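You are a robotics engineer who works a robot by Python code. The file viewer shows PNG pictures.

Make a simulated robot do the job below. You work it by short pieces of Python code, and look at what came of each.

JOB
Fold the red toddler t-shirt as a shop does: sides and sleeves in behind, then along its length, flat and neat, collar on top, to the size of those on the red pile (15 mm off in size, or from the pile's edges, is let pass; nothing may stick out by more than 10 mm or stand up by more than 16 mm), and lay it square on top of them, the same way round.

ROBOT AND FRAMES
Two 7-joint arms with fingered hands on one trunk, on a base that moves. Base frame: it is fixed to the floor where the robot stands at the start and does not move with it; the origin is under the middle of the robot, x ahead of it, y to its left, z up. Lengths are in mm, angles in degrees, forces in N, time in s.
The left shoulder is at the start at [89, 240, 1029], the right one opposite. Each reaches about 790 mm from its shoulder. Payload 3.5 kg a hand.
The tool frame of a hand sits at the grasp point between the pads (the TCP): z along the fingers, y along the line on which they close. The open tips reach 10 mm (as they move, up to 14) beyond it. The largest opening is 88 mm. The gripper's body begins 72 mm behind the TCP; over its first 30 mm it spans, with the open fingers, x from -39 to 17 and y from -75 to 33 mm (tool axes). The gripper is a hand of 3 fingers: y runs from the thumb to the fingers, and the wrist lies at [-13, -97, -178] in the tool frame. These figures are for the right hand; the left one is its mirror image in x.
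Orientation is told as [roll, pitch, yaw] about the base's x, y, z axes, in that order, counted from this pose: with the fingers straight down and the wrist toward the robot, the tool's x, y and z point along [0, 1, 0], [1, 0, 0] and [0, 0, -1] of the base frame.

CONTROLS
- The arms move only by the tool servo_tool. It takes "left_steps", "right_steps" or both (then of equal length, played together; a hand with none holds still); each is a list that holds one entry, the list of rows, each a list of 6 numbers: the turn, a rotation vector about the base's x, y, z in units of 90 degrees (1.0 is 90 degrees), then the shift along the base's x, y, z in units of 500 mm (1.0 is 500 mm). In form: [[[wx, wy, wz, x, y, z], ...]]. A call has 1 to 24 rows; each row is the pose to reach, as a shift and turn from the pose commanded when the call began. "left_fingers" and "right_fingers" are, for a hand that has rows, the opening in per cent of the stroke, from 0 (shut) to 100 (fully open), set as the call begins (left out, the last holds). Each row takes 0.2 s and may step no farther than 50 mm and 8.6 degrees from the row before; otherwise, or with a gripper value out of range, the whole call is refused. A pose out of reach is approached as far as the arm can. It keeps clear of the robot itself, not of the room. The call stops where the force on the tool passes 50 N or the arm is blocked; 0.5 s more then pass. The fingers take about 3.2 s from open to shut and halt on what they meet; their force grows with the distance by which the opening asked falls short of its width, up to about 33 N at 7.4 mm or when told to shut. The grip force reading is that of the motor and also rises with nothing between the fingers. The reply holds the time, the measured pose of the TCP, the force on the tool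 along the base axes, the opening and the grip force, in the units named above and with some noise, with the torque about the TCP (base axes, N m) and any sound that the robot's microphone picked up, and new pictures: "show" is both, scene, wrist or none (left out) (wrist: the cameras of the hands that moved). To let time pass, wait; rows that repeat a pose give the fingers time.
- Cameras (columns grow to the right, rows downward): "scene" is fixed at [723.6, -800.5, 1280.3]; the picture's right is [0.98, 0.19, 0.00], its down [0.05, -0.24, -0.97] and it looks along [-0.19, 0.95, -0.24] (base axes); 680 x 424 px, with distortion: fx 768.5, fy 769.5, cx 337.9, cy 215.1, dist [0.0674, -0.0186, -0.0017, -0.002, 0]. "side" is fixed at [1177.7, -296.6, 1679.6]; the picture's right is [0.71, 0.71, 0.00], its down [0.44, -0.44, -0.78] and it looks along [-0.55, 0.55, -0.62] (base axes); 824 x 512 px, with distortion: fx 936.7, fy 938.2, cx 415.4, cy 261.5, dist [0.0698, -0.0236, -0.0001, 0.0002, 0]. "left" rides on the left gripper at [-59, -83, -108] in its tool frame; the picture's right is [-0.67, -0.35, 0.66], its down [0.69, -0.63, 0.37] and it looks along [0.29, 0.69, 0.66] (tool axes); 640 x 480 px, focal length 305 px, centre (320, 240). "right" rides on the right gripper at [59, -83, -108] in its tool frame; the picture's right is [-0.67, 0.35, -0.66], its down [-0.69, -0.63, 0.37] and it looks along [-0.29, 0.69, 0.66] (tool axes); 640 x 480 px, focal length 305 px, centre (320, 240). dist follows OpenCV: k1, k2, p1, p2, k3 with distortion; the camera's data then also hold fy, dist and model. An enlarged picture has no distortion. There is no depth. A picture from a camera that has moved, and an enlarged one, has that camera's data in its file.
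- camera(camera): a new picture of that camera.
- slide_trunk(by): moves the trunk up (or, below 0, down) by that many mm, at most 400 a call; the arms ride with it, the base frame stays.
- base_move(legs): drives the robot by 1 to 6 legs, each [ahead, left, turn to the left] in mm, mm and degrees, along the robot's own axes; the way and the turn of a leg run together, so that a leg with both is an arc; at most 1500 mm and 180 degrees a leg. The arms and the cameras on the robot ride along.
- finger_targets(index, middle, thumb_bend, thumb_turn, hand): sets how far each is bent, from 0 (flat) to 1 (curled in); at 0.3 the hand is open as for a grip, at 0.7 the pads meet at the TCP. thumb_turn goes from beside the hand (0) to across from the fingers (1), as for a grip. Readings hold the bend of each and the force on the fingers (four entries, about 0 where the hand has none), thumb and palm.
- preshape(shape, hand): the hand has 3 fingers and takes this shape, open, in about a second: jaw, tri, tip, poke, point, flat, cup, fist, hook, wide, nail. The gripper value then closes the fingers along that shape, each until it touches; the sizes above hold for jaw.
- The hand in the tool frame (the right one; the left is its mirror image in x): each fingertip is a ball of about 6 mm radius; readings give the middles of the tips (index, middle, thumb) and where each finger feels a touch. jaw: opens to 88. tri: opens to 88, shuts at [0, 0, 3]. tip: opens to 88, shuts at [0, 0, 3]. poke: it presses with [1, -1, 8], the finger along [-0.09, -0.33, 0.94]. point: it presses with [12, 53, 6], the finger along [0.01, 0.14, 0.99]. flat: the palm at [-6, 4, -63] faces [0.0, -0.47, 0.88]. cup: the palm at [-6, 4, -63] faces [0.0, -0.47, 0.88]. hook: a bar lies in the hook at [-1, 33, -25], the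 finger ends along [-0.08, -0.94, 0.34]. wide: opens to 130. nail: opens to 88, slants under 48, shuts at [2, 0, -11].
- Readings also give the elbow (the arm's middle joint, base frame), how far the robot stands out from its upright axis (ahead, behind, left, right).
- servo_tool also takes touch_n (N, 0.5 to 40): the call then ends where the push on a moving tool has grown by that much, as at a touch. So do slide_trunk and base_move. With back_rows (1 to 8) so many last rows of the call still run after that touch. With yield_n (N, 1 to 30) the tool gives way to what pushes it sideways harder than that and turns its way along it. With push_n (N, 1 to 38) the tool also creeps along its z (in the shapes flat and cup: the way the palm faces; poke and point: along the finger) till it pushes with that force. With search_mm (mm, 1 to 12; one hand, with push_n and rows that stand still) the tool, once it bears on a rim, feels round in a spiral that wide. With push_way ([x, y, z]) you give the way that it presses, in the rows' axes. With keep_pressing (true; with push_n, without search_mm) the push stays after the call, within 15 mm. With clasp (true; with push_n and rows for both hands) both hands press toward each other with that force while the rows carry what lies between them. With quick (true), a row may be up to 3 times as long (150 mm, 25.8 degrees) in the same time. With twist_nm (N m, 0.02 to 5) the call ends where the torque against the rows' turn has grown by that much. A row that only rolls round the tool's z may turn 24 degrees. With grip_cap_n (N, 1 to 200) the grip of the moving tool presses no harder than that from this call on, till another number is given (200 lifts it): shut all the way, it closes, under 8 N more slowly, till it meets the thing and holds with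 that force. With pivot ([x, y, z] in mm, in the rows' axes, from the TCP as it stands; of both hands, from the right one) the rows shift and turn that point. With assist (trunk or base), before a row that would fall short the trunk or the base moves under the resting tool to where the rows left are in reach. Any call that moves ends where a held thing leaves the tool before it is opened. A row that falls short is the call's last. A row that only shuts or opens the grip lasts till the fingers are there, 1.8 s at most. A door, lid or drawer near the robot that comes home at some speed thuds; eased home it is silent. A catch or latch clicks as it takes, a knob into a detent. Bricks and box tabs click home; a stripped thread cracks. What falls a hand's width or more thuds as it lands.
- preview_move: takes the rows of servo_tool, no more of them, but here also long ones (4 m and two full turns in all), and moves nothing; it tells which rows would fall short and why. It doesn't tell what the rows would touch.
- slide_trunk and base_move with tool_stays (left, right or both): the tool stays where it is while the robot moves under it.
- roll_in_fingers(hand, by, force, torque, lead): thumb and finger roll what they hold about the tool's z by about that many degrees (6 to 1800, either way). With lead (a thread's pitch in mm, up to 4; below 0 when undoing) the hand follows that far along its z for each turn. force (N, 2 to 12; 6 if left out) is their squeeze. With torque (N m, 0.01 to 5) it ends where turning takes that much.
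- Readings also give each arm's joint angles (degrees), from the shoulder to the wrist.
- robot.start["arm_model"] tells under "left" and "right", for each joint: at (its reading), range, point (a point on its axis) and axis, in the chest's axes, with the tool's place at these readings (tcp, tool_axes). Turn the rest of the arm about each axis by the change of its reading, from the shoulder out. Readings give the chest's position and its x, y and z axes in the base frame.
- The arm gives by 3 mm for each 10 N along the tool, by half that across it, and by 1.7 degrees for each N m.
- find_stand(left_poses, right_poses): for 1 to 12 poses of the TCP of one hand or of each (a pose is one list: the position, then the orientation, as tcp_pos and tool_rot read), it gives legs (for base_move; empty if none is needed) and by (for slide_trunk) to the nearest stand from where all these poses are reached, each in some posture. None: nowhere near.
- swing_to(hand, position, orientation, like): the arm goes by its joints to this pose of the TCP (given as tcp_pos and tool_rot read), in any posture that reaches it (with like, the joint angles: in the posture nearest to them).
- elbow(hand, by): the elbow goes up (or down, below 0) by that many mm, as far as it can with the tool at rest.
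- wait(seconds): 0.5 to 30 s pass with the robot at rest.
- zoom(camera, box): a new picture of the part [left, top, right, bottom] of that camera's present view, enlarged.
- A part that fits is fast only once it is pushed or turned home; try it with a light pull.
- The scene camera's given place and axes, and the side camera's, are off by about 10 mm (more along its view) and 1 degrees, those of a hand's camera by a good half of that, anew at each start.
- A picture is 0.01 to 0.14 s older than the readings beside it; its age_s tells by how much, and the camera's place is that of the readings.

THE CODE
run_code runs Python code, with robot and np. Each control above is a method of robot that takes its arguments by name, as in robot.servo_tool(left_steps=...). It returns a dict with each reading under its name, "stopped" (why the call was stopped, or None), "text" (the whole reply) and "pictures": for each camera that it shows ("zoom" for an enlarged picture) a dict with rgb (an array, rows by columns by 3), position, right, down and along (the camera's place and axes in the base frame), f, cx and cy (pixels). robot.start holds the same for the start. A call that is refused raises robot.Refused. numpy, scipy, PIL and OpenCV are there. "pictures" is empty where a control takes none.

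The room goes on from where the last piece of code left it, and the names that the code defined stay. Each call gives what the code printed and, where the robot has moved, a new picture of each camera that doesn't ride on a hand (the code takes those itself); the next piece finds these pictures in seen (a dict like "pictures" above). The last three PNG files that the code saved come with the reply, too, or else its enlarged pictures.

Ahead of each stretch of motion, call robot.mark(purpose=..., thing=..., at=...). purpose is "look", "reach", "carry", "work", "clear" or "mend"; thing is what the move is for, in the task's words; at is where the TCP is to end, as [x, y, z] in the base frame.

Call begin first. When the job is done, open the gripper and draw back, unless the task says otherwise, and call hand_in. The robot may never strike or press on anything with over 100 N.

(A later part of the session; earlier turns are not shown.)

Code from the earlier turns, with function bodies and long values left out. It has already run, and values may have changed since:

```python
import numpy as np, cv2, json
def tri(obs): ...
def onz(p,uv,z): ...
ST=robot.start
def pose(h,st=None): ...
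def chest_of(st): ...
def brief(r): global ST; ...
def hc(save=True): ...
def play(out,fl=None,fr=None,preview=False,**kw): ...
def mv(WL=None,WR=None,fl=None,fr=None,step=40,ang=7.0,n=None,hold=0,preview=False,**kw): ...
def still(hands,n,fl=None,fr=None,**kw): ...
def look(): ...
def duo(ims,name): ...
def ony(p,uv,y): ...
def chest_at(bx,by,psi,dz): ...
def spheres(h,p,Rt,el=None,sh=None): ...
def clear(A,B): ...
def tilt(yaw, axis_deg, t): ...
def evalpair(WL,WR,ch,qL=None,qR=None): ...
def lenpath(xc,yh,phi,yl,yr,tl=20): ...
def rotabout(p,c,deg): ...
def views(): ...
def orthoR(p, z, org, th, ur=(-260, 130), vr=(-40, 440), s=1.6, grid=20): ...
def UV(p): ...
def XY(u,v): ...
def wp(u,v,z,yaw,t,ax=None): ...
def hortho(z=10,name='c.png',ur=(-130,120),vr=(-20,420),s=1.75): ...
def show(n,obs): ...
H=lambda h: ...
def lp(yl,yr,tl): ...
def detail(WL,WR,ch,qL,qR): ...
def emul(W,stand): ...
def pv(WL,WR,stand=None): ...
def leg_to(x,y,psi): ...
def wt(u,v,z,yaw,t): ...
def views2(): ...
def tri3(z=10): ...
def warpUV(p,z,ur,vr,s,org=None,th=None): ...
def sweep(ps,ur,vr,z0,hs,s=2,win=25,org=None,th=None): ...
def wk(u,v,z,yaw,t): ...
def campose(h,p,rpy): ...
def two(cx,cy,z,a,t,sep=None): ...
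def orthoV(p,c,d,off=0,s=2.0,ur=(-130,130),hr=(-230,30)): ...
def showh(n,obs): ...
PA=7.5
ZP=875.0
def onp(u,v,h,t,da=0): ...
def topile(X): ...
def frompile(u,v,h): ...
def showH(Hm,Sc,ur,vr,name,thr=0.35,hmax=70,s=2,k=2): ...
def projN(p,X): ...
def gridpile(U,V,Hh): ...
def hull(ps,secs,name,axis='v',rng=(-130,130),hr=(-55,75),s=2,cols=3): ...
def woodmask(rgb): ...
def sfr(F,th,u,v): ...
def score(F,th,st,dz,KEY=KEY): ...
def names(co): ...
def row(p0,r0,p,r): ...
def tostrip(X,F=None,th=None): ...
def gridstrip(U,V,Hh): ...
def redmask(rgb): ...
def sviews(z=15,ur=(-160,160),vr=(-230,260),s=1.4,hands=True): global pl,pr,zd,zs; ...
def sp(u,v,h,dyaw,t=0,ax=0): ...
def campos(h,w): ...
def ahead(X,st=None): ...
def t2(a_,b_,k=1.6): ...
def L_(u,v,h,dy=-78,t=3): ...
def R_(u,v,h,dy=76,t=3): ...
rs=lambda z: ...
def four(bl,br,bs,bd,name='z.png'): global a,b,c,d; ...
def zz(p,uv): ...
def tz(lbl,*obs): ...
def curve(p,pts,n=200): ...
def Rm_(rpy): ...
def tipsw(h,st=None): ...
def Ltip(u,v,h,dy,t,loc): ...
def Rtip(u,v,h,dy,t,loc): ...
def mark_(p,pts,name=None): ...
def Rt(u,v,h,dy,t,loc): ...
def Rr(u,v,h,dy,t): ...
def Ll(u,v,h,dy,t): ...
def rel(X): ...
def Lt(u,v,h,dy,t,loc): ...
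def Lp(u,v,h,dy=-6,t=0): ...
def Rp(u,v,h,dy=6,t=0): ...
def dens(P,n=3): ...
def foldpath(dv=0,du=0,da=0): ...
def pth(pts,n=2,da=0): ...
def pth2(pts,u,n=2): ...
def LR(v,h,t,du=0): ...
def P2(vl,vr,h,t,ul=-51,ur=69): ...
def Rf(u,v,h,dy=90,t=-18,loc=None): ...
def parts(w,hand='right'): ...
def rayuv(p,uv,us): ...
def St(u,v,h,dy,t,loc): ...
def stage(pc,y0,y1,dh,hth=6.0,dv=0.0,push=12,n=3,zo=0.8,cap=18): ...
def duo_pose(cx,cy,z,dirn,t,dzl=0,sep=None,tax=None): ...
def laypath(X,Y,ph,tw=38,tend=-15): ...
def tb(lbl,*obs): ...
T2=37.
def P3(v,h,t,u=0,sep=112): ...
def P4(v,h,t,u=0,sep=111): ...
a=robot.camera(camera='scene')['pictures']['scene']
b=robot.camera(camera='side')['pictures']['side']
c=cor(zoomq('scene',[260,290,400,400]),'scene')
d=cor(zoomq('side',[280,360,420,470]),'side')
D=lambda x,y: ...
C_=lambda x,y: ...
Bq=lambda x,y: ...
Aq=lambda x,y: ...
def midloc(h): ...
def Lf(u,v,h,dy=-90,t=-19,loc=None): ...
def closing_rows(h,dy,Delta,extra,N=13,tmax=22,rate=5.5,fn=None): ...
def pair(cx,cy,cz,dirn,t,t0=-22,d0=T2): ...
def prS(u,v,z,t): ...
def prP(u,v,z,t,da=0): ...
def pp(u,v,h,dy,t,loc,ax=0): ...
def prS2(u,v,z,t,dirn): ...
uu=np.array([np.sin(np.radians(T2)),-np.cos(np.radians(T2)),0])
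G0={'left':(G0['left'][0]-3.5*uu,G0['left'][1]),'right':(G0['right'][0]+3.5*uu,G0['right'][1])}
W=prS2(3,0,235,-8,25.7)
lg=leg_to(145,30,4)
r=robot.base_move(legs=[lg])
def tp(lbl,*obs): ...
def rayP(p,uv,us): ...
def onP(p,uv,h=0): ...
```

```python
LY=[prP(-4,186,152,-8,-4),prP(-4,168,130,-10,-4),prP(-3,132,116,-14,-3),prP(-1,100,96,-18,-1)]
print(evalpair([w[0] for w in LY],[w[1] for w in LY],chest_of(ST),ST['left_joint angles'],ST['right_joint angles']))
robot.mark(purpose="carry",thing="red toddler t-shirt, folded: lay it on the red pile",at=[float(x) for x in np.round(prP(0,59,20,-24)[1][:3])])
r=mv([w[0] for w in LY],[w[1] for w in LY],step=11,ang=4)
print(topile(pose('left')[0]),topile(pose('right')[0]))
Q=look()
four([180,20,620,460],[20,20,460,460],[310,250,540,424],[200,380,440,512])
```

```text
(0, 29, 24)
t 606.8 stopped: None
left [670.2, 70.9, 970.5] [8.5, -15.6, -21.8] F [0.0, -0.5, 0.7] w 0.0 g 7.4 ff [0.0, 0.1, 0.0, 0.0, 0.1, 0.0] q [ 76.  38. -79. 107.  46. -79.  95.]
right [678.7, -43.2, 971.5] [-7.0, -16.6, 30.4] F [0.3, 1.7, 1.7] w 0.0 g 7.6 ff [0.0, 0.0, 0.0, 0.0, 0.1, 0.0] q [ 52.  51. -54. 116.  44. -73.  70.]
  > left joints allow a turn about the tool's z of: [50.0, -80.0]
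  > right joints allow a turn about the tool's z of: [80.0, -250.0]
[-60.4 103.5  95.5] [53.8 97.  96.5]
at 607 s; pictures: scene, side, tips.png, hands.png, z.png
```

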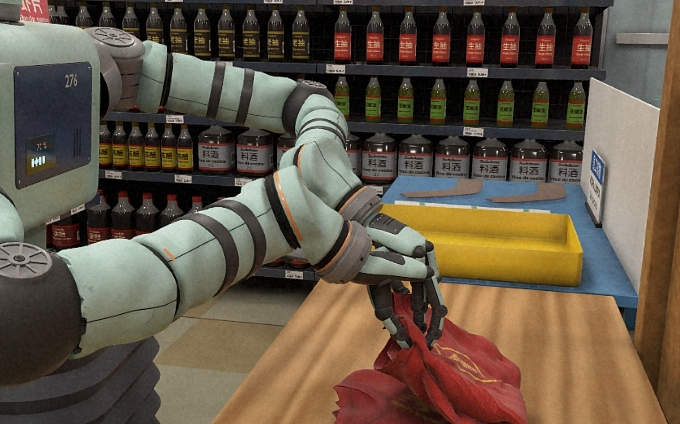

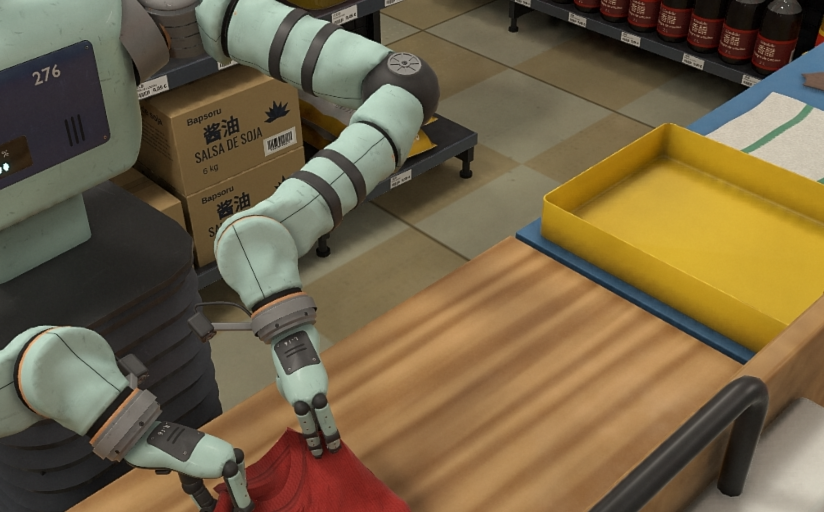

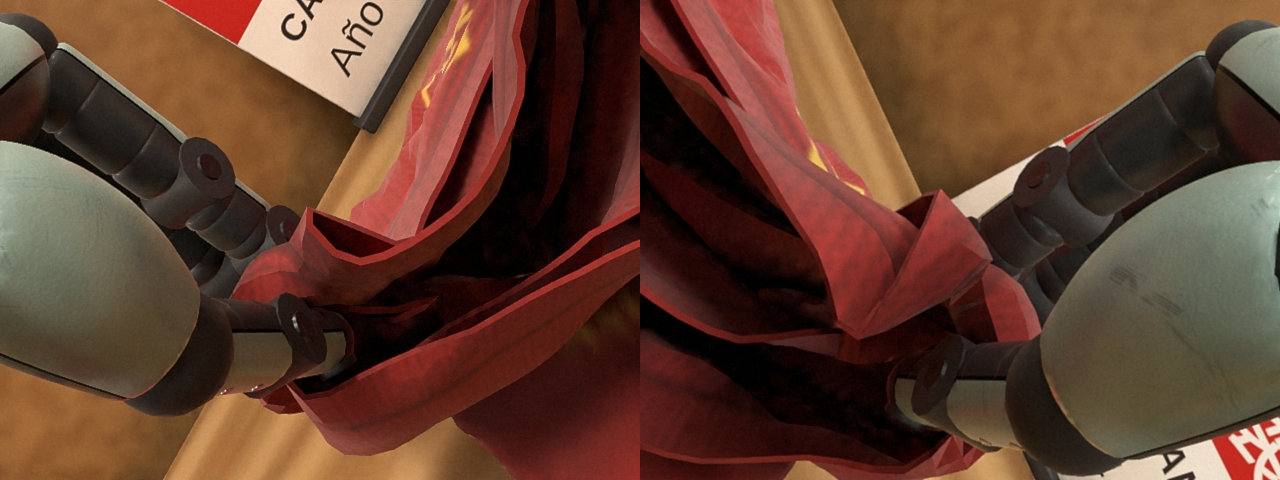

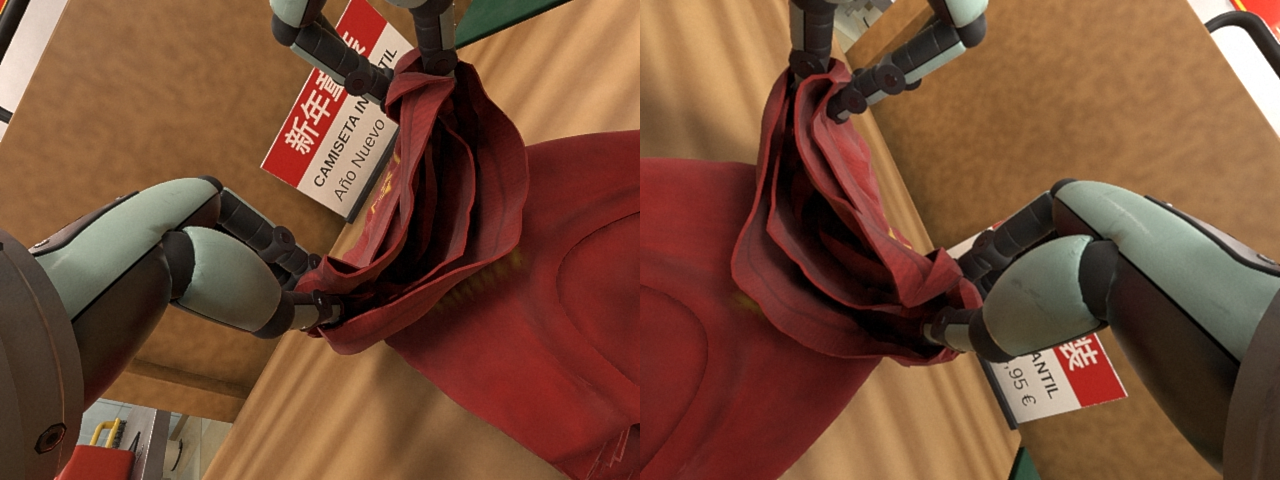

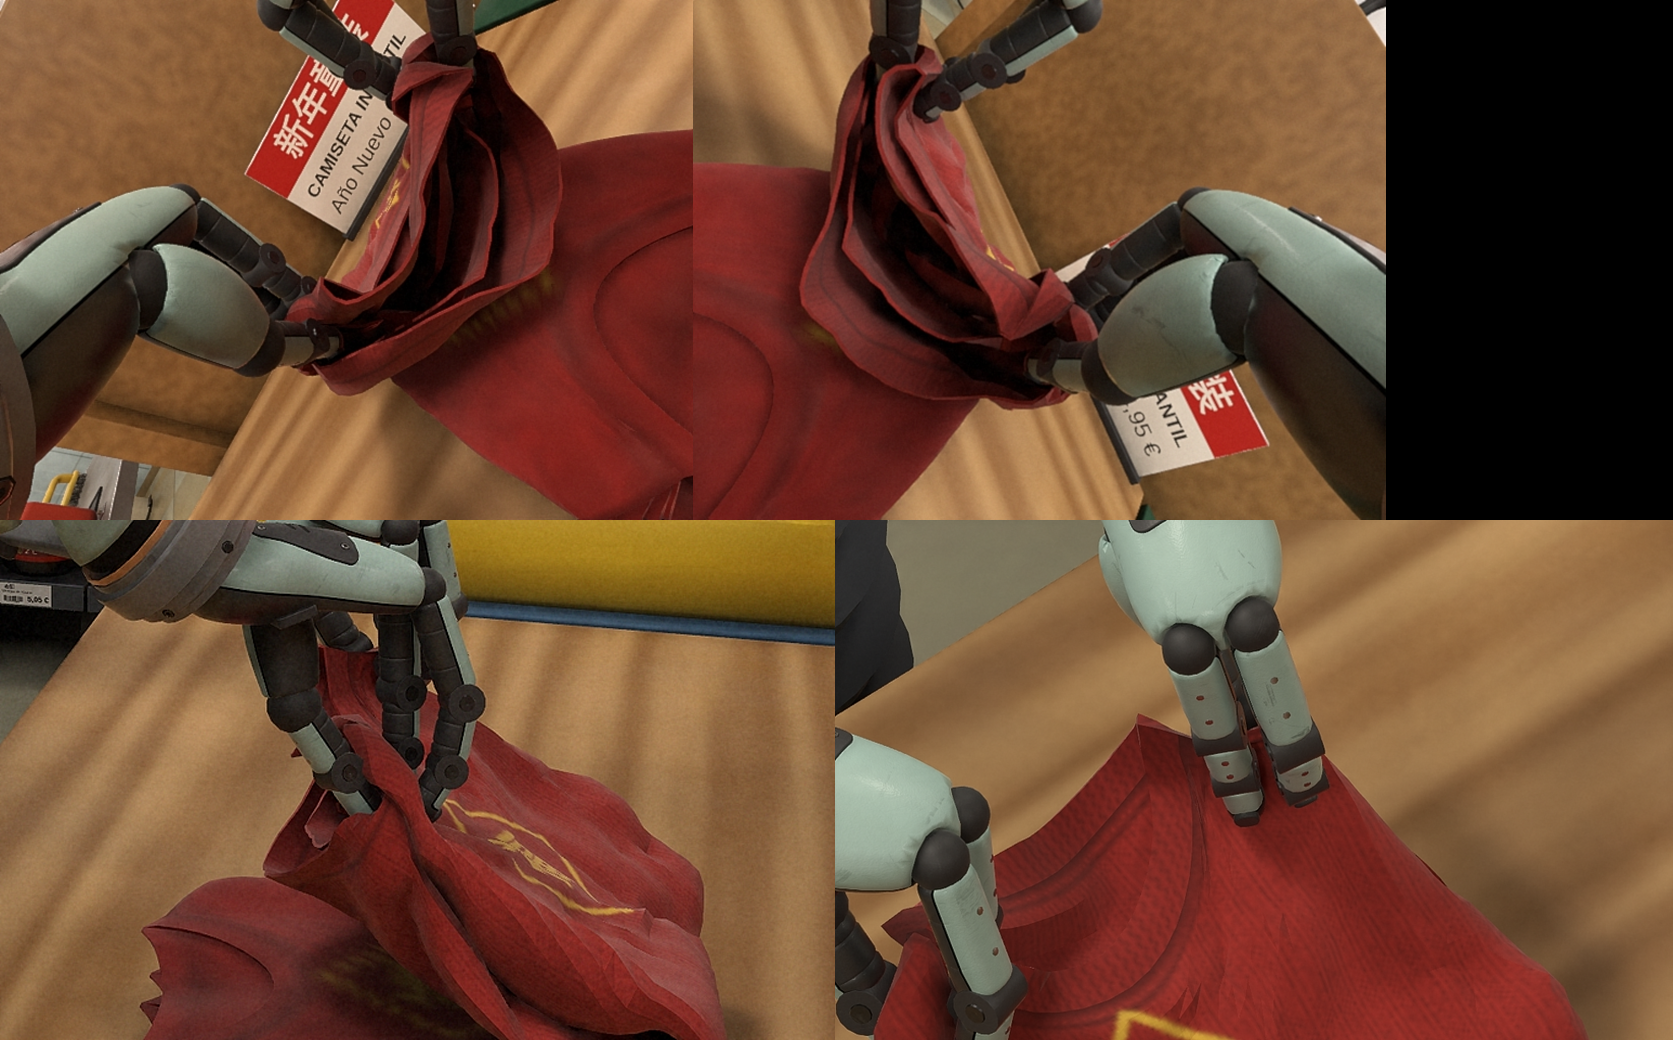

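```python
print('fold L',rayP(c,(703,900-520),[-90,-75,-60]))
print('fold L low',rayP(c,(703,935-520),[-90,-75,-50]))
print('fold mid',rayP(c,(715,985-520),[-20,0,20]))
print('fold mid2',rayP(c,(725,1035-520),[0,20,40]))
print('print tip',rayP(c,(640,912-520),[0,10,20]))
print('pile neck pt',rayP(c,(142,930-520),[-41,-30]), 'pile L shoulder',rayP(c,(215,882-520),[-84,-75]))
print('pile L edge',onP(a,(385,380),-3),onP(a,(540,505),-3),onP(b,(700-693,163),-3),onP(b,(828-693,168),-3))
print('pile R edge',onP(a,(565,150),-3),onP(a,(690,130),-3),onP(b,(975-693,402),-3),onP(b,(885-693,517),-3))
```

```text
fold L [[np.float64(-90.0), np.float64(232.0), np.float64(-7.0)], [np.float64(-75.0), np.float64(229.0), np.float64(-0.0)], [np.float64(-60.0), np.float64(226.0), np.float64(7.0)]]
fold L low [[np.float64(-90.0), np.float64(233.0), np.float64(-23.0)], [np.float64(-75.0), np.float64(230.0), np.float64(-16.0)], [np.float64(-50.0), np.float64(225.0), np.float64(-4.0)]]
fold mid [[np.float64(-20.0), np.float64(225.0), np.float64(-10.0)], [np.float64(0.0), np.float64(221.0), np.float64(-0.0)], [np.float64(20.0), np.float64(216.0), np.float64(10.0)]]
fold mid2 [[np.float64(0.0), np.float64(226.0), np.float64(-21.0)], [np.float64(20.0), np.float64(221.0), np.float64(-10.0)], [np.float64(40.0), np.float64(217.0), np.float64(0.0)]]
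print tip [[np.float64(0.0), np.float64(191.0), np.float64(28.0)], [np.float64(10.0), np.float64(189.0), np.float64(33.0)], [np.float64(20.0), np.float64(187.0), np.float64(38.0)]]
pile neck pt [[np.float64(-41.0), np.float64(2.0), np.float64(-6.0)], [np.float64(-30.0), np.float64(2.0), np.float64(-1.0)]] pile L shoulder [[np.float64(-84.0), np.float64(29.0), np.float64(-4.0)], [np.float64(-75.0), np.float64(30.0), np.float64(-0.0)]]
pile L edge [np.float64(-83.1), np.float64(156.0), np.float64(-3.0)] [np.float64(-86.4), np.float64(46.3), np.float64(-3.0)] [np.float64(-86.1), np.float64(69.2), np.float64(-3.0)] [np.float64(-86.9), np.float64(128.0), np.float64(-3.0)]
pile R edge [np.float64(84.5), np.float64(100.8), np.float64(-3.0)] [np.float64(85.2), np.float64(48.2), np.float64(-3.0)] [np.float64(78.0), np.float64(139.9), np.float64(-3.0)] [np.float64(88.1), np.float64(65.9), np.float64(-3.0)]
at 607 s; pictures: none, as the robot has not moved
```

```python
LY=[prP(0,83,89,-20,0),prP(0.5,72,68,-22,1),prP(1,65,45,-24,1.5)]
print(evalpair([w[0] for w in LY],[w[1] for w in LY],chest_of(ST),ST['left_joint angles'],ST['right_joint angles']))
r=mv([w[0] for w in LY],[w[1] for w in LY],step=8,ang=4)
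print(topile(pose('left')[0]),topile(pose('right')[0]))
Q=look()
four([180,20,620,460],[20,20,460,460],[310,280,540,424],[200,400,420,512])
```

```text
(0, 25, 24)
t 609.6 stopped: None
left [633.3, 61.8, 920.2] [11.4, -21.4, -19.8] F [0.3, -0.1, 2.0] w 0.0 g 8.4 ff [0.1, 0.0, 0.0, 0.1, 0.0, 0.1] q [ 67.  33. -83. 110.  31. -91. 107.]
right [646.4, -51.5, 920.9] [-9.9, -21.9, 34.3] F [0.3, -0.4, 2.0] w 0.0 g 7.7 ff [0.0, 0.0, 0.1, 0.0, 0.0, 0.1] q [ 41.  51. -56. 120.  24. -64.  71.]
  > left joints allow a turn about the tool's z of: [150.0, -80.0]
  > right joints allow a turn about the tool's z of: [80.0, -50.0]
[-56.2  65.7  45.2] [57.8 63.9 45.9]
at 610 s; pictures: scene, side, tips.png, hands.png, z.png
```

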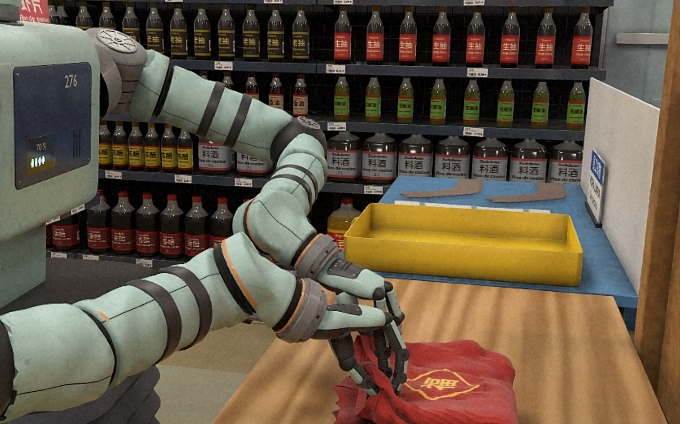

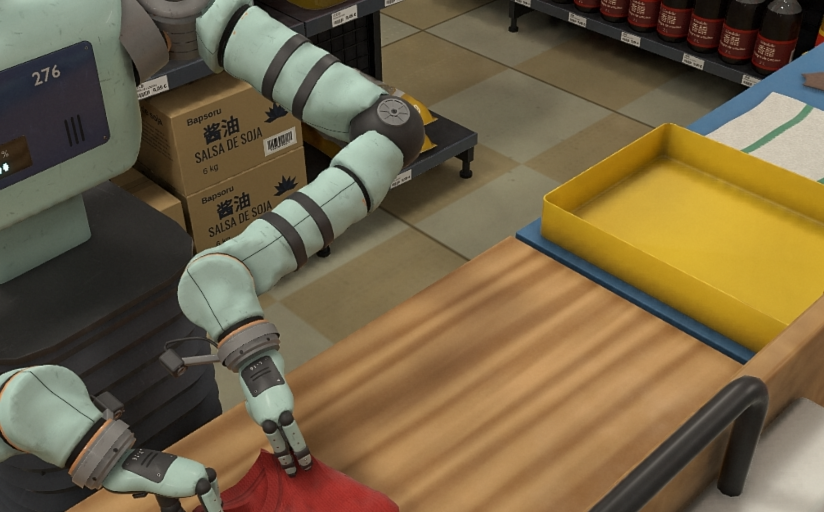

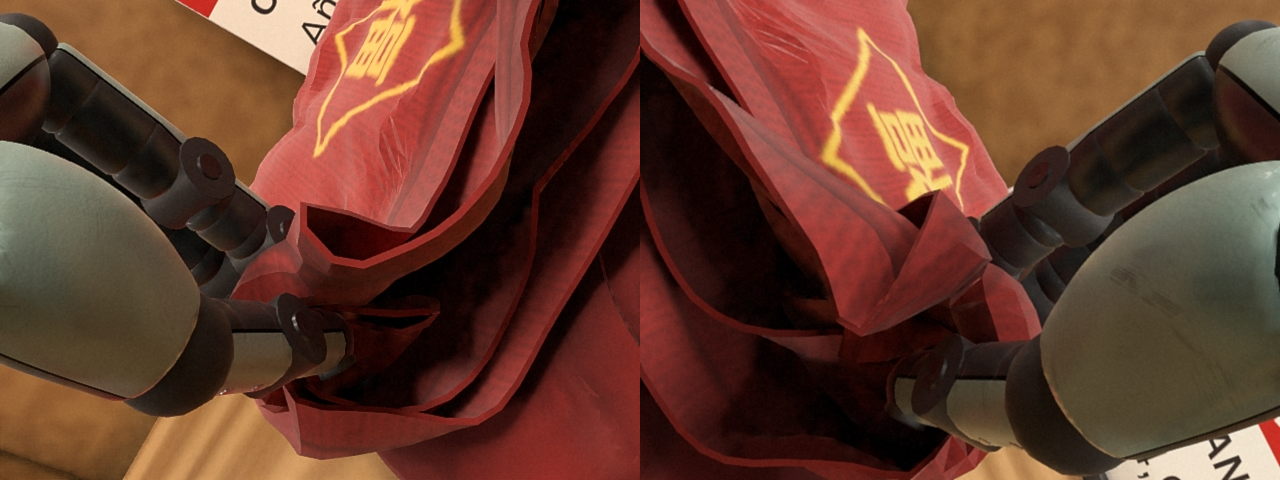

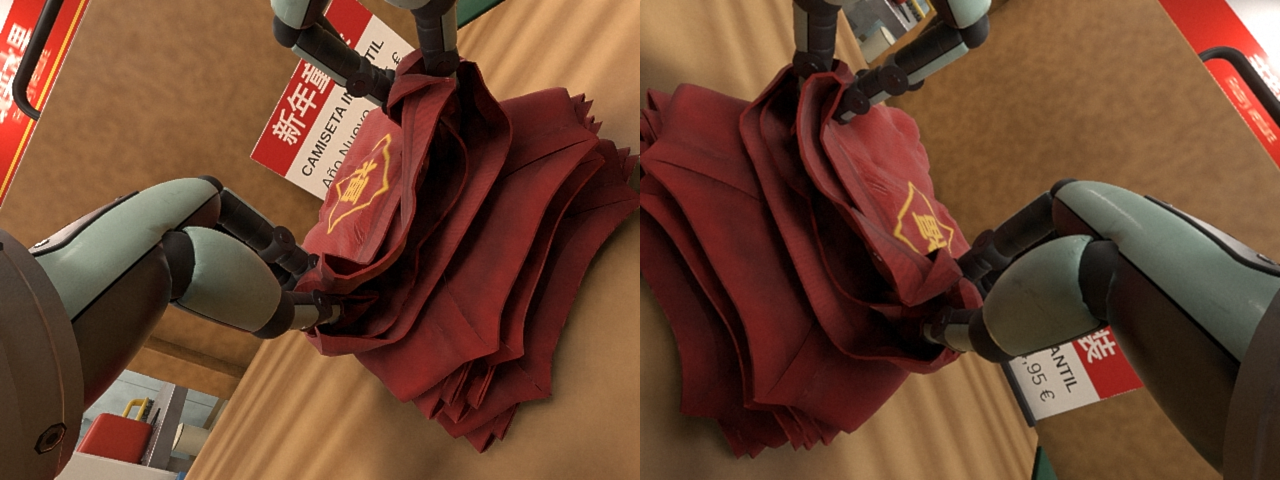

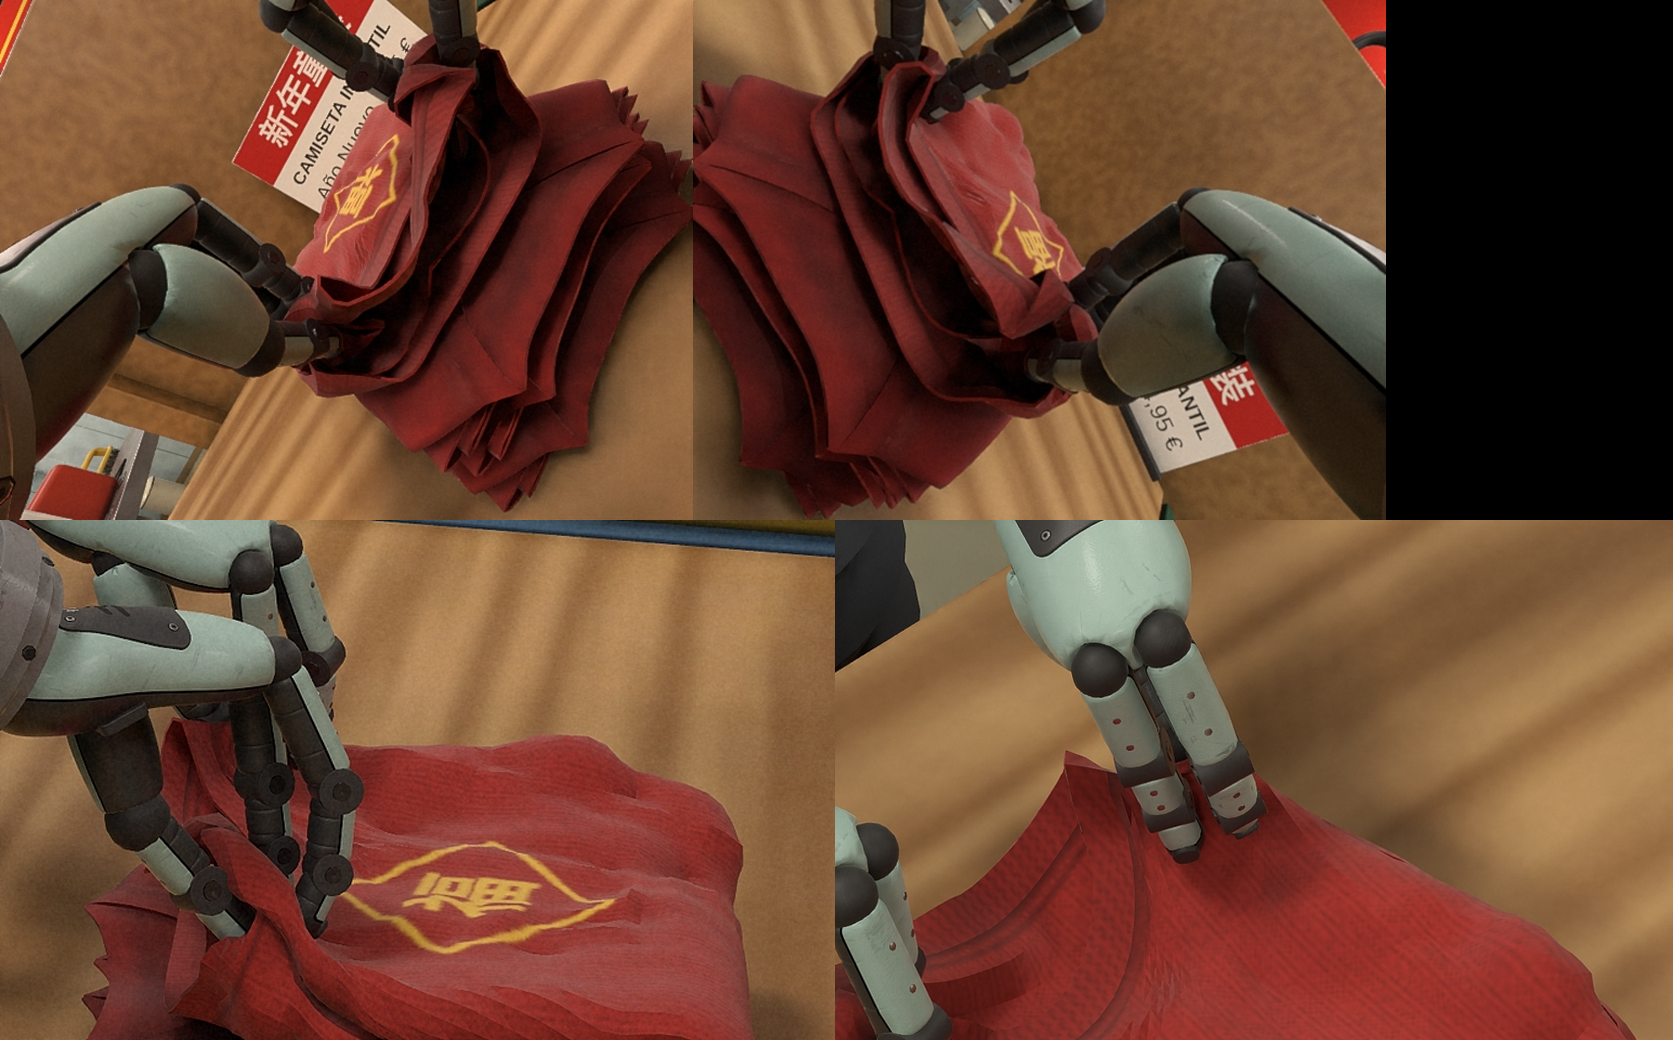

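```python
print('fold L',rayP(c,(742,850-520),[-90,-75,-60]))
print('fold mid',rayP(c,(742,920-520),[-20,0,20]))
print('fold R',rayP(c,(752,1030-520),[40,60,80]))
print('pile neck pt',rayP(c,(87,907-520),[-41,-30]))
tp('print tip',C_(613,901),Bq(1060,248))
tp('print L',C_(492,843),Aq(324,251),Bq(1012,193))
tp('print R',C_(445,951),Aq(397,137))
tp('pile neck L',Aq(523,388),Bq(695,157),C_(87,907))
tp('pile neck R',Aq(645,137),Bq(828,450))
tp('pile sh L',Aq(412,452),Bq(742,76))
tp('pile sh R',Aq(603,78),Bq(948,485))
tp('hem L',Aq(410,378),Bq(812,120))
tp('hem R',Aq(542,122),Bq(930,385))
print('L top edge',[onP(c,(x,y-520),28) for x,y in [(360,746),(470,745),(580,737),(650,778),(720,805)]])
print('L edge side cam',[onP(d,(x-835,y-520),20) for x,y in [(1300,810),(1400,858),(1540,925),(1590,975)]])
```

```text
fold L [[np.float64(-90.0), np.float64(225.0), np.float64(0.0)], [np.float64(-75.0), np.float64(222.0), np.float64(7.0)], [np.float64(-60.0), np.float64(219.0), np.float64(14.0)]]
fold mid [[np.float64(-20.0), np.float64(213.0), np.float64(8.0)], [np.float64(0.0), np.float64(209.0), np.float64(17.0)], [np.float64(20.0), np.float64(205.0), np.float64(27.0)]]
fold R [[np.float64(40.0), np.float64(206.0), np.float64(1.0)], [np.float64(60.0), np.float64(202.0), np.float64(12.0)], [np.float64(80.0), np.float64(198.0), np.float64(22.0)]]
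pile neck pt [[np.float64(-41.0), np.float64(2.0), np.float64(-6.0)], [np.float64(-30.0), np.float64(3.0), np.float64(-1.0)]]
print tip [ 18.2 165.9  31.1] [0.3, 0.3]
print L [-22.7 133.1  31. ] [1.2, 1.3, 0.4]
print R [ 53.8 113.1  30.4] [0.5, 0.5]
pile neck L [-40.3   3.1  -4.2] [1.0, 1.8, 1.7]
pile neck R [51.9  5.1 -6.5] [1.1, 1.1]
pile sh L [-80.8  29.2  -1.6] [0.9, 0.9]
pile sh R [86.5 34.9 -7.2] [0.4, 0.4]
hem L [-57.1  37.    9.2] [0.1, 0.1]
hem R [50.2 27.5 14.3] [0.9, 0.9]
L top edge [[np.float64(-103.3), np.float64(93.4), np.float64(28.0)], [np.float64(-107.7), np.float64(131.8), np.float64(28.0)], [np.float64(-118.4), np.float64(171.1), np.float64(28.0)], [np.float64(-84.0), np.float64(190.9), np.float64(28.0)], [np.float64(-63.4), np.float64(211.2), np.float64(28.0)]]
L edge side cam [[np.float64(-88.9), np.float64(67.5), np.float64(20.0)], [np.float64(-93.1), np.float64(100.9), np.float64(20.0)], [np.float64(-98.9), np.float64(146.1), np.float64(20.0)], [np.float64(-94.2), np.float64(167.2), np.float64(20.0)]]
at 610 s; pictures: none, as the robot has not moved
```

```python
four([280,80,430,280],[200,80,350,280],[420,325,530,424],[300,455,420,512])
print(topile(a['position']),topile(b['position']),topile(c['position']),topile(d['position']))
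```

```text
[-36.4 -80.5 103.9] [ 41.6 -70.  106.4] [809.4  49.6 405.2] [367.  558.4 805.2]
at 610 s; pictures: z.png
```

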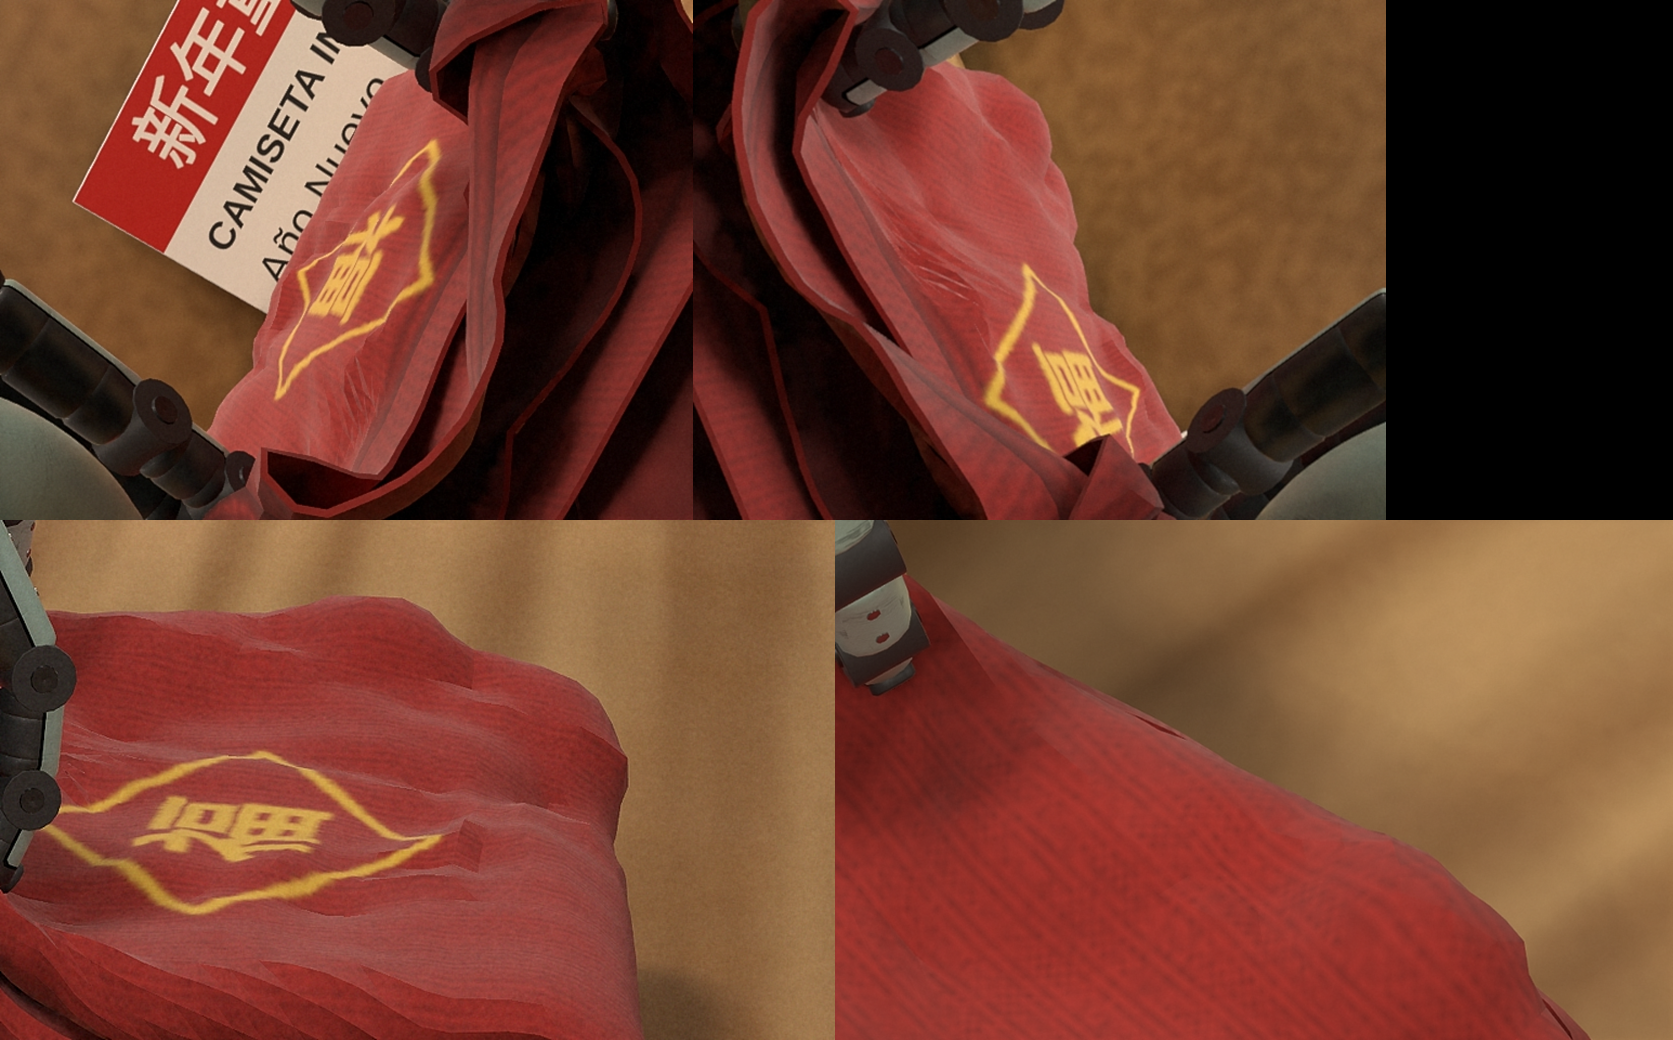

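```python
tp('L hump',C_(403,598),D(1523,940),Bq(1000,74))
tp('L hump b',C_(340,597),D(1400,840),Bq(960,68))
tp('L fold top',C_(570,680),Bq(1045,120))
tp('L fold top2',C_(625,756),Bq(1055,165))
tp('print tip',C_(440,838),Bq(1140,390),Aq(299,267))
print('right far top (left cam ray)',[list(np.round(topile(a['position'])+(topile(onz(*zz(a,(385,78)),ZP))-topile(a['position']))*k,0)) for k in (0.65,0.7,0.75,0.8)])
```

```text
L hump [-89.8 171.9  38.2] [2.3, 5.5, 3.5]
L hump b [-89.4 152.4  37.5] [3.9, 2.5, 2.8]
L fold top [-87.  209.5  29.8] [7.1, 7.1]
L fold top2 [-74.6 221.3  19.5] [9.7, 9.7]
print tip [ 19.6 166.5  32.9] [1.5, 0.6, 0.9]
right far top (left cam ray) [[np.float64(88.0), np.float64(169.0), np.float64(36.0)], [np.float64(98.0), np.float64(189.0), np.float64(31.0)], [np.float64(107.0), np.float64(208.0), np.float64(26.0)], [np.float64(117.0), np.float64(227.0), np.float64(21.0)]]
at 610 s; pictures: none, as the robot has not moved
```

```python
LY=[prP(1.5,57,34,-24,3.5),prP(2,55,22,-24,4.5)]
print([ (list(topile(w[0][:3])),list(topile(w[1][:3]))) for w in LY])
print(evalpair([w[0] for w in LY],[w[1] for w in LY],chest_of(ST),ST['left_joint angles'],ST['right_joint angles']))
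r=mv([w[0] for w in LY],[w[1] for w in LY],step=6,ang=3)
print(topile(pose('left')[0]),topile(pose('right')[0]))
Q=look()
four([180,20,620,460],[20,20,460,460],[310,280,540,424],[200,400,420,512])
```

```text
[([np.float64(-55.5), np.float64(55.9), np.float64(33.8)], [np.float64(58.5), np.float64(58.1), np.float64(34.2)]), ([np.float64(-55.0), np.float64(52.9), np.float64(21.8)], [np.float64(59.0), np.float64(57.1), np.float64(22.2)])]
(0, 26, 24)
t 611.3 stopped: None
left [620.7, 58.5, 896.3] [11.4, -21.1, -17.6] F [0.7, -0.9, 1.2] w 0.0 g 7.8 ff [0.1, 0.0, 0.1, 0.0, 0.1, 0.0] q [ 64.  30. -85. 108.  29. -94. 111.]
right [639.4, -53.7, 896.9] [-9.7, -21.7, 36.9] F [1.6, -0.5, 2.7] w 0.0 g 8.3 ff [0.1, 0.1, 0.0, 0.1, 0.1, 0.1] q [ 38.  52. -58. 117.  19. -58.  69.]
  > left joints allow a turn about the tool's z of: [150.0, -80.0]
  > right joints allow a turn about the tool's z of: [80.0, -300.0]
[-54.6  52.8  21.3] [59.1 56.7 21.9]
at 611 s; pictures: scene, side, tips.png, hands.png, z.png
```

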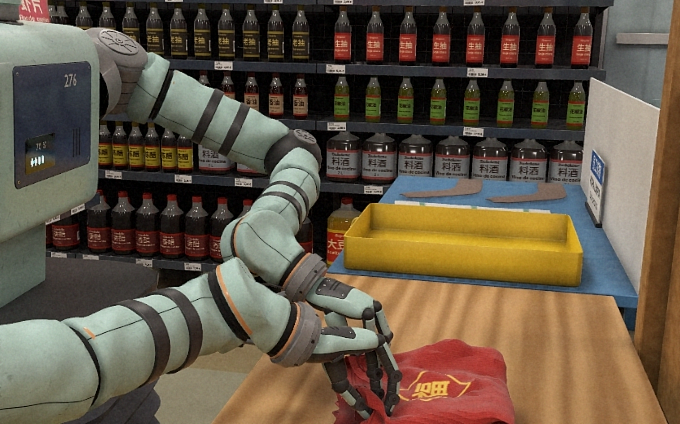

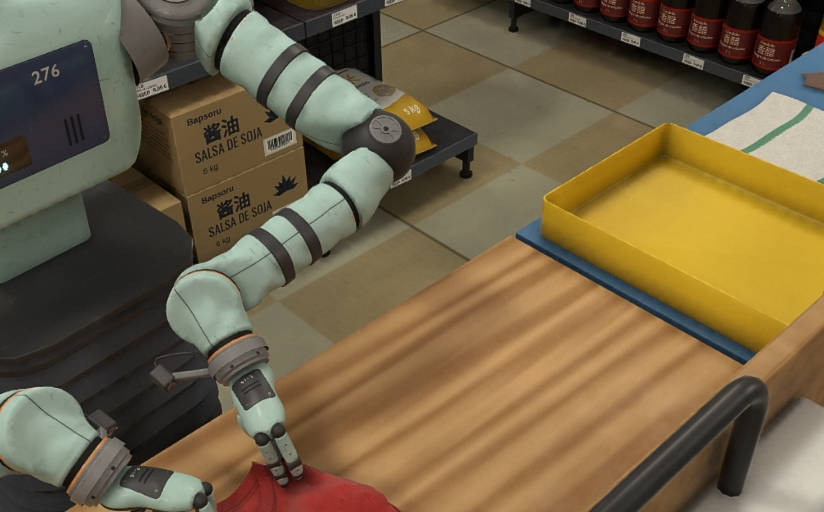

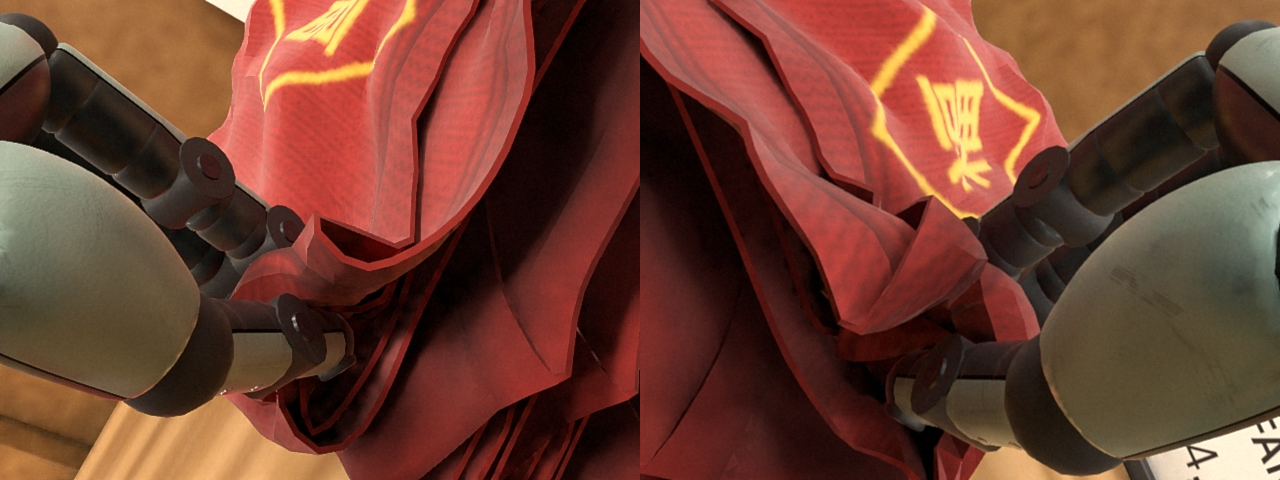

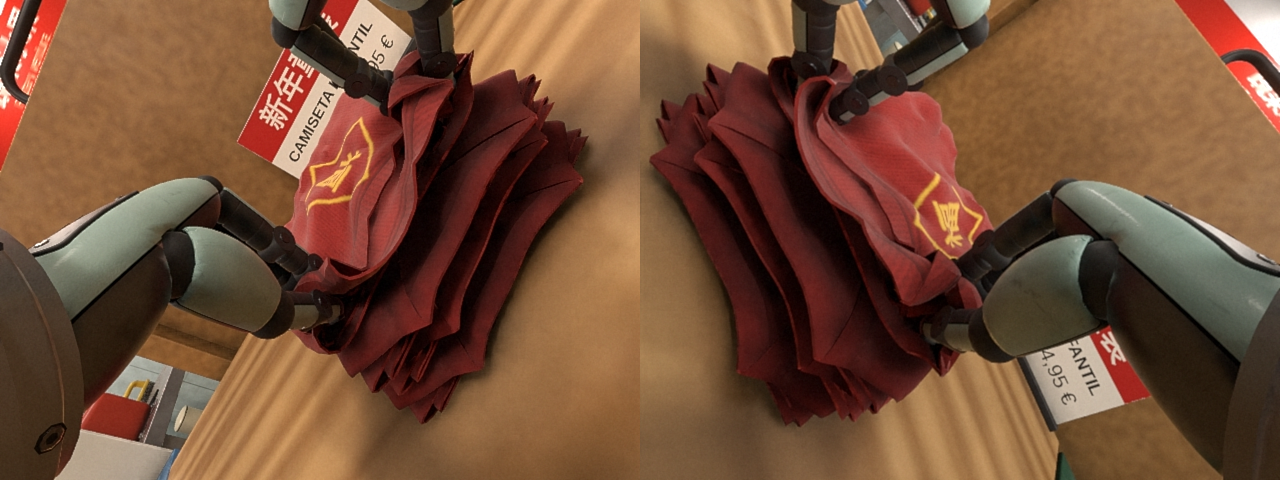

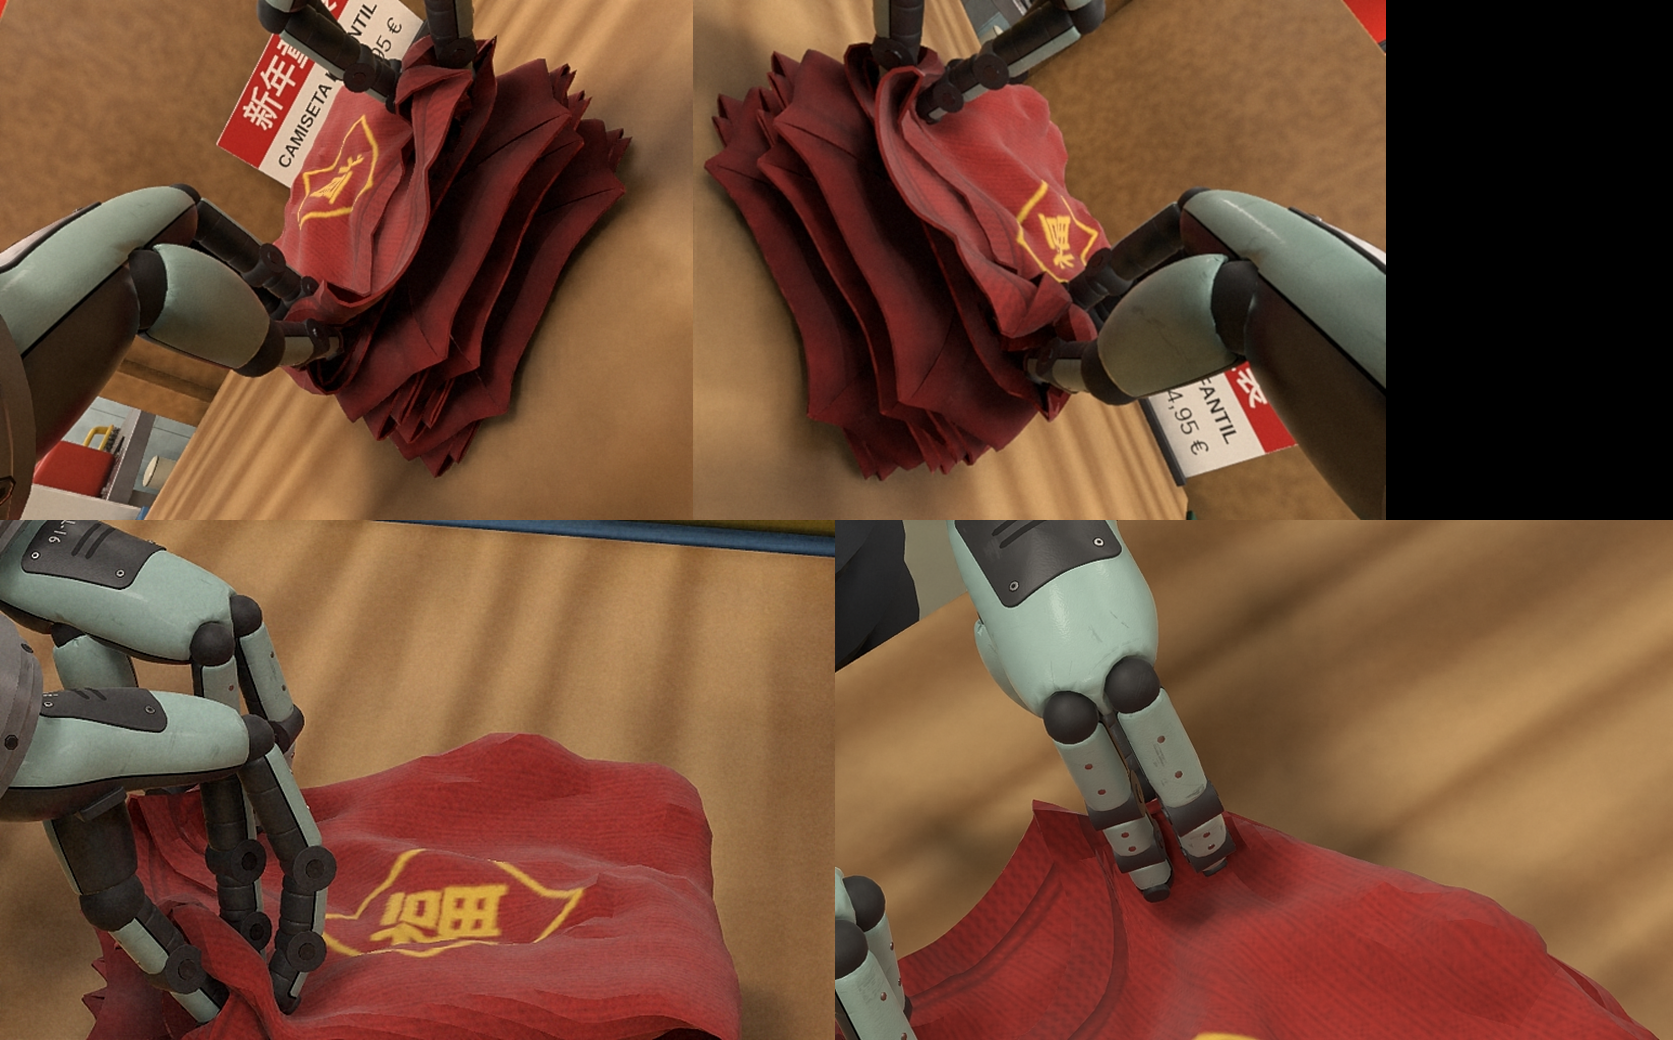

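```python
print('fold L',rayP(c,(712,840-520),[-90,-75,-60]))
print('fold mid',rayP(c,(722,925-520),[-20,0,20]))
print('fold R',rayP(c,(740,1020-520),[40,60,80]))
tp('print tip',C_(582,889),Bq(1094,234),Aq(301,198))
tp('pile neck L',Aq(447,355),Bq(775,122))
tp('pile neck R',Aq(578,117),Bq(897,403))
tp('L hump',C_(530,733),D(1540,935),Bq(1025,87))
tp('L fold top',C_(680,772),Bq(1048,103))
print('L edge side cam',[onP(d,(x-835,y-520),20) for x,y in [(1260,820),(1400,866),(1500,905),(1600,980),(1660,1035)]])
print(topile(pose('left')[0]),topile(pose('right')[0]))
```

```text
fold L [[np.float64(-90.0), np.float64(214.0), np.float64(4.0)], [np.float64(-75.0), np.float64(211.0), np.float64(10.0)], [np.float64(-60.0), np.float64(209.0), np.float64(17.0)]]
fold mid [[np.float64(-20.0), np.float64(206.0), np.float64(6.0)], [np.float64(0.0), np.float64(203.0), np.float64(15.0)], [np.float64(20.0), np.float64(199.0), np.float64(25.0)]]
fold R [[np.float64(40.0), np.float64(202.0), np.float64(4.0)], [np.float64(60.0), np.float64(198.0), np.float64(15.0)], [np.float64(80.0), np.float64(194.0), np.float64(25.0)]]
print tip [  9.3 159.6  30.1] [2.0, 8.2, 7.8]
pile neck L [-37.6  -0.1  -3.5] [0.1, 0.1]
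pile neck R [ 52.9   6.  -10.8] [0.1, 0.1]
L hump [-90.6 152.7  37.6] [3.2, 5.3, 2.2]
L fold top [-97.2 202.   33. ] [7.3, 7.3]
L edge side cam [[np.float64(-79.5), np.float64(61.0), np.float64(20.0)], [np.float64(-91.0), np.float64(102.7), np.float64(20.0)], [np.float64(-97.5), np.float64(133.2), np.float64(20.0)], [np.float64(-94.6), np.float64(170.4), np.float64(20.0)], [np.float64(-90.4), np.float64(193.9), np.float64(20.0)]]
[-54.6  52.8  21.3] [59.1 56.7 21.9]
at 611 s; pictures: none, as the robot has not moved
```

```python
def tipsP(h):
    p,o=pose(h); return np.array([topile(p+Rm_(o)@np.array(x)) for x in ST[h+'_fingertips']])
print(tipsP('left'),tipsP('right'))
fL=tipsP('left')[:2].mean(0); fR=tipsP('right')[:2].mean(0)
def rel_rows(f,dy,da,N=9,s0=6.0,s1=26.3):
    out=[]
    for k in range(1,N+1):
        y=min(s1,s0-4+3.2*k); fr_=min(1,k/7)
        o=tilt(PA+da+dy,PA+da,-24+20*fr_); loc=np.array([0,y,3.8])
        out.append(list(frompile(f[0],f[1]-2*fr_,f[2]+2*fr_)-Rm_(o)@loc)+o)
    return np.array(out)
RL=rel_rows(fL,-27,4.5); RR=rel_rows(fR,23,4.5)
print(np.round(RL[[0,-1]],1),np.round(RR[[0,-1]],1),pose('left'),pose('right'))
print(evalpair(list(RL[[0,4,8]]),list(RR[[0,4,8]]),chest_of(ST),ST['left_joint angles'],ST['right_joint angles']))
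robot.mark(purpose="clear",thing="red toddler t-shirt: let go of the collar end",at=[float(x) for x in np.round(RR[-1][:3])])
r=play({'left':RL,'right':RR},45,45); print(tipsP('left'),tipsP('right'))
Q=look()
four([180,20,620,460],[20,20,460,460],[300,280,540,424],[200,400,420,512])
```

```text
[[-48.7  50.7  16.1]
 [-62.2  56.3  19.5]
 [-58.5  43.7  14.4]] [[52.4 58.7 18.7]
 [66.  66.5 20.4]
 [65.6 48.  15.3]]
[[615.   60.5 895.   10.  -18.7 -16.6]
 [593.7  66.  897.    1.8  -3.6 -15.1]] [[639.7 -56.3 896.7  -8.6 -19.4  36.5]
 [621.6 -68.4 898.7  -1.6  -3.7  35.1]] (array([620.7,  58.5, 896.3]), array([ 11.4, -21.1, -17.6])) (array([639.4, -53.7, 896.9]), array([ -9.7, -21.7,  36.9]))
(0, 28, 29)
t 613.1 stopped: None
left [593.4, 65.8, 897.6] [2.0, -3.7, -15.0] F [0.2, -0.7, 0.3] w 39.0 g 0.1 ff [0.1, 0.1, 0.0, 0.0, 0.1, 0.0] q [ 67.  34. -79. 111.  52. -89. 104.]
right [621.9, -68.0, 898.4] [-1.4, -3.7, 35.0] F [0.9, -0.2, -0.7] w 39.0 g 0.0 ff [0.1, 0.0, 0.1, 0.0, 0.1, 0.0] q [ 50.  56. -62. 116.  53. -64.  64.]
  > left joints allow a turn about the tool's z of: [50.0, -60.0]
  > right joints allow a turn about the tool's z of: [80.0, -270.0]
[[-50.8  48.5  20.8]
 [-63.7  54.   21.3]
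 [-76.8   1.7  18.3]] [[55.  58.8 22.3]
 [66.5 64.6 22.4]
 [83.2 14.3 18.9]]
at 615 s; pictures: scene, side, tips.png, hands.png, z.png
```

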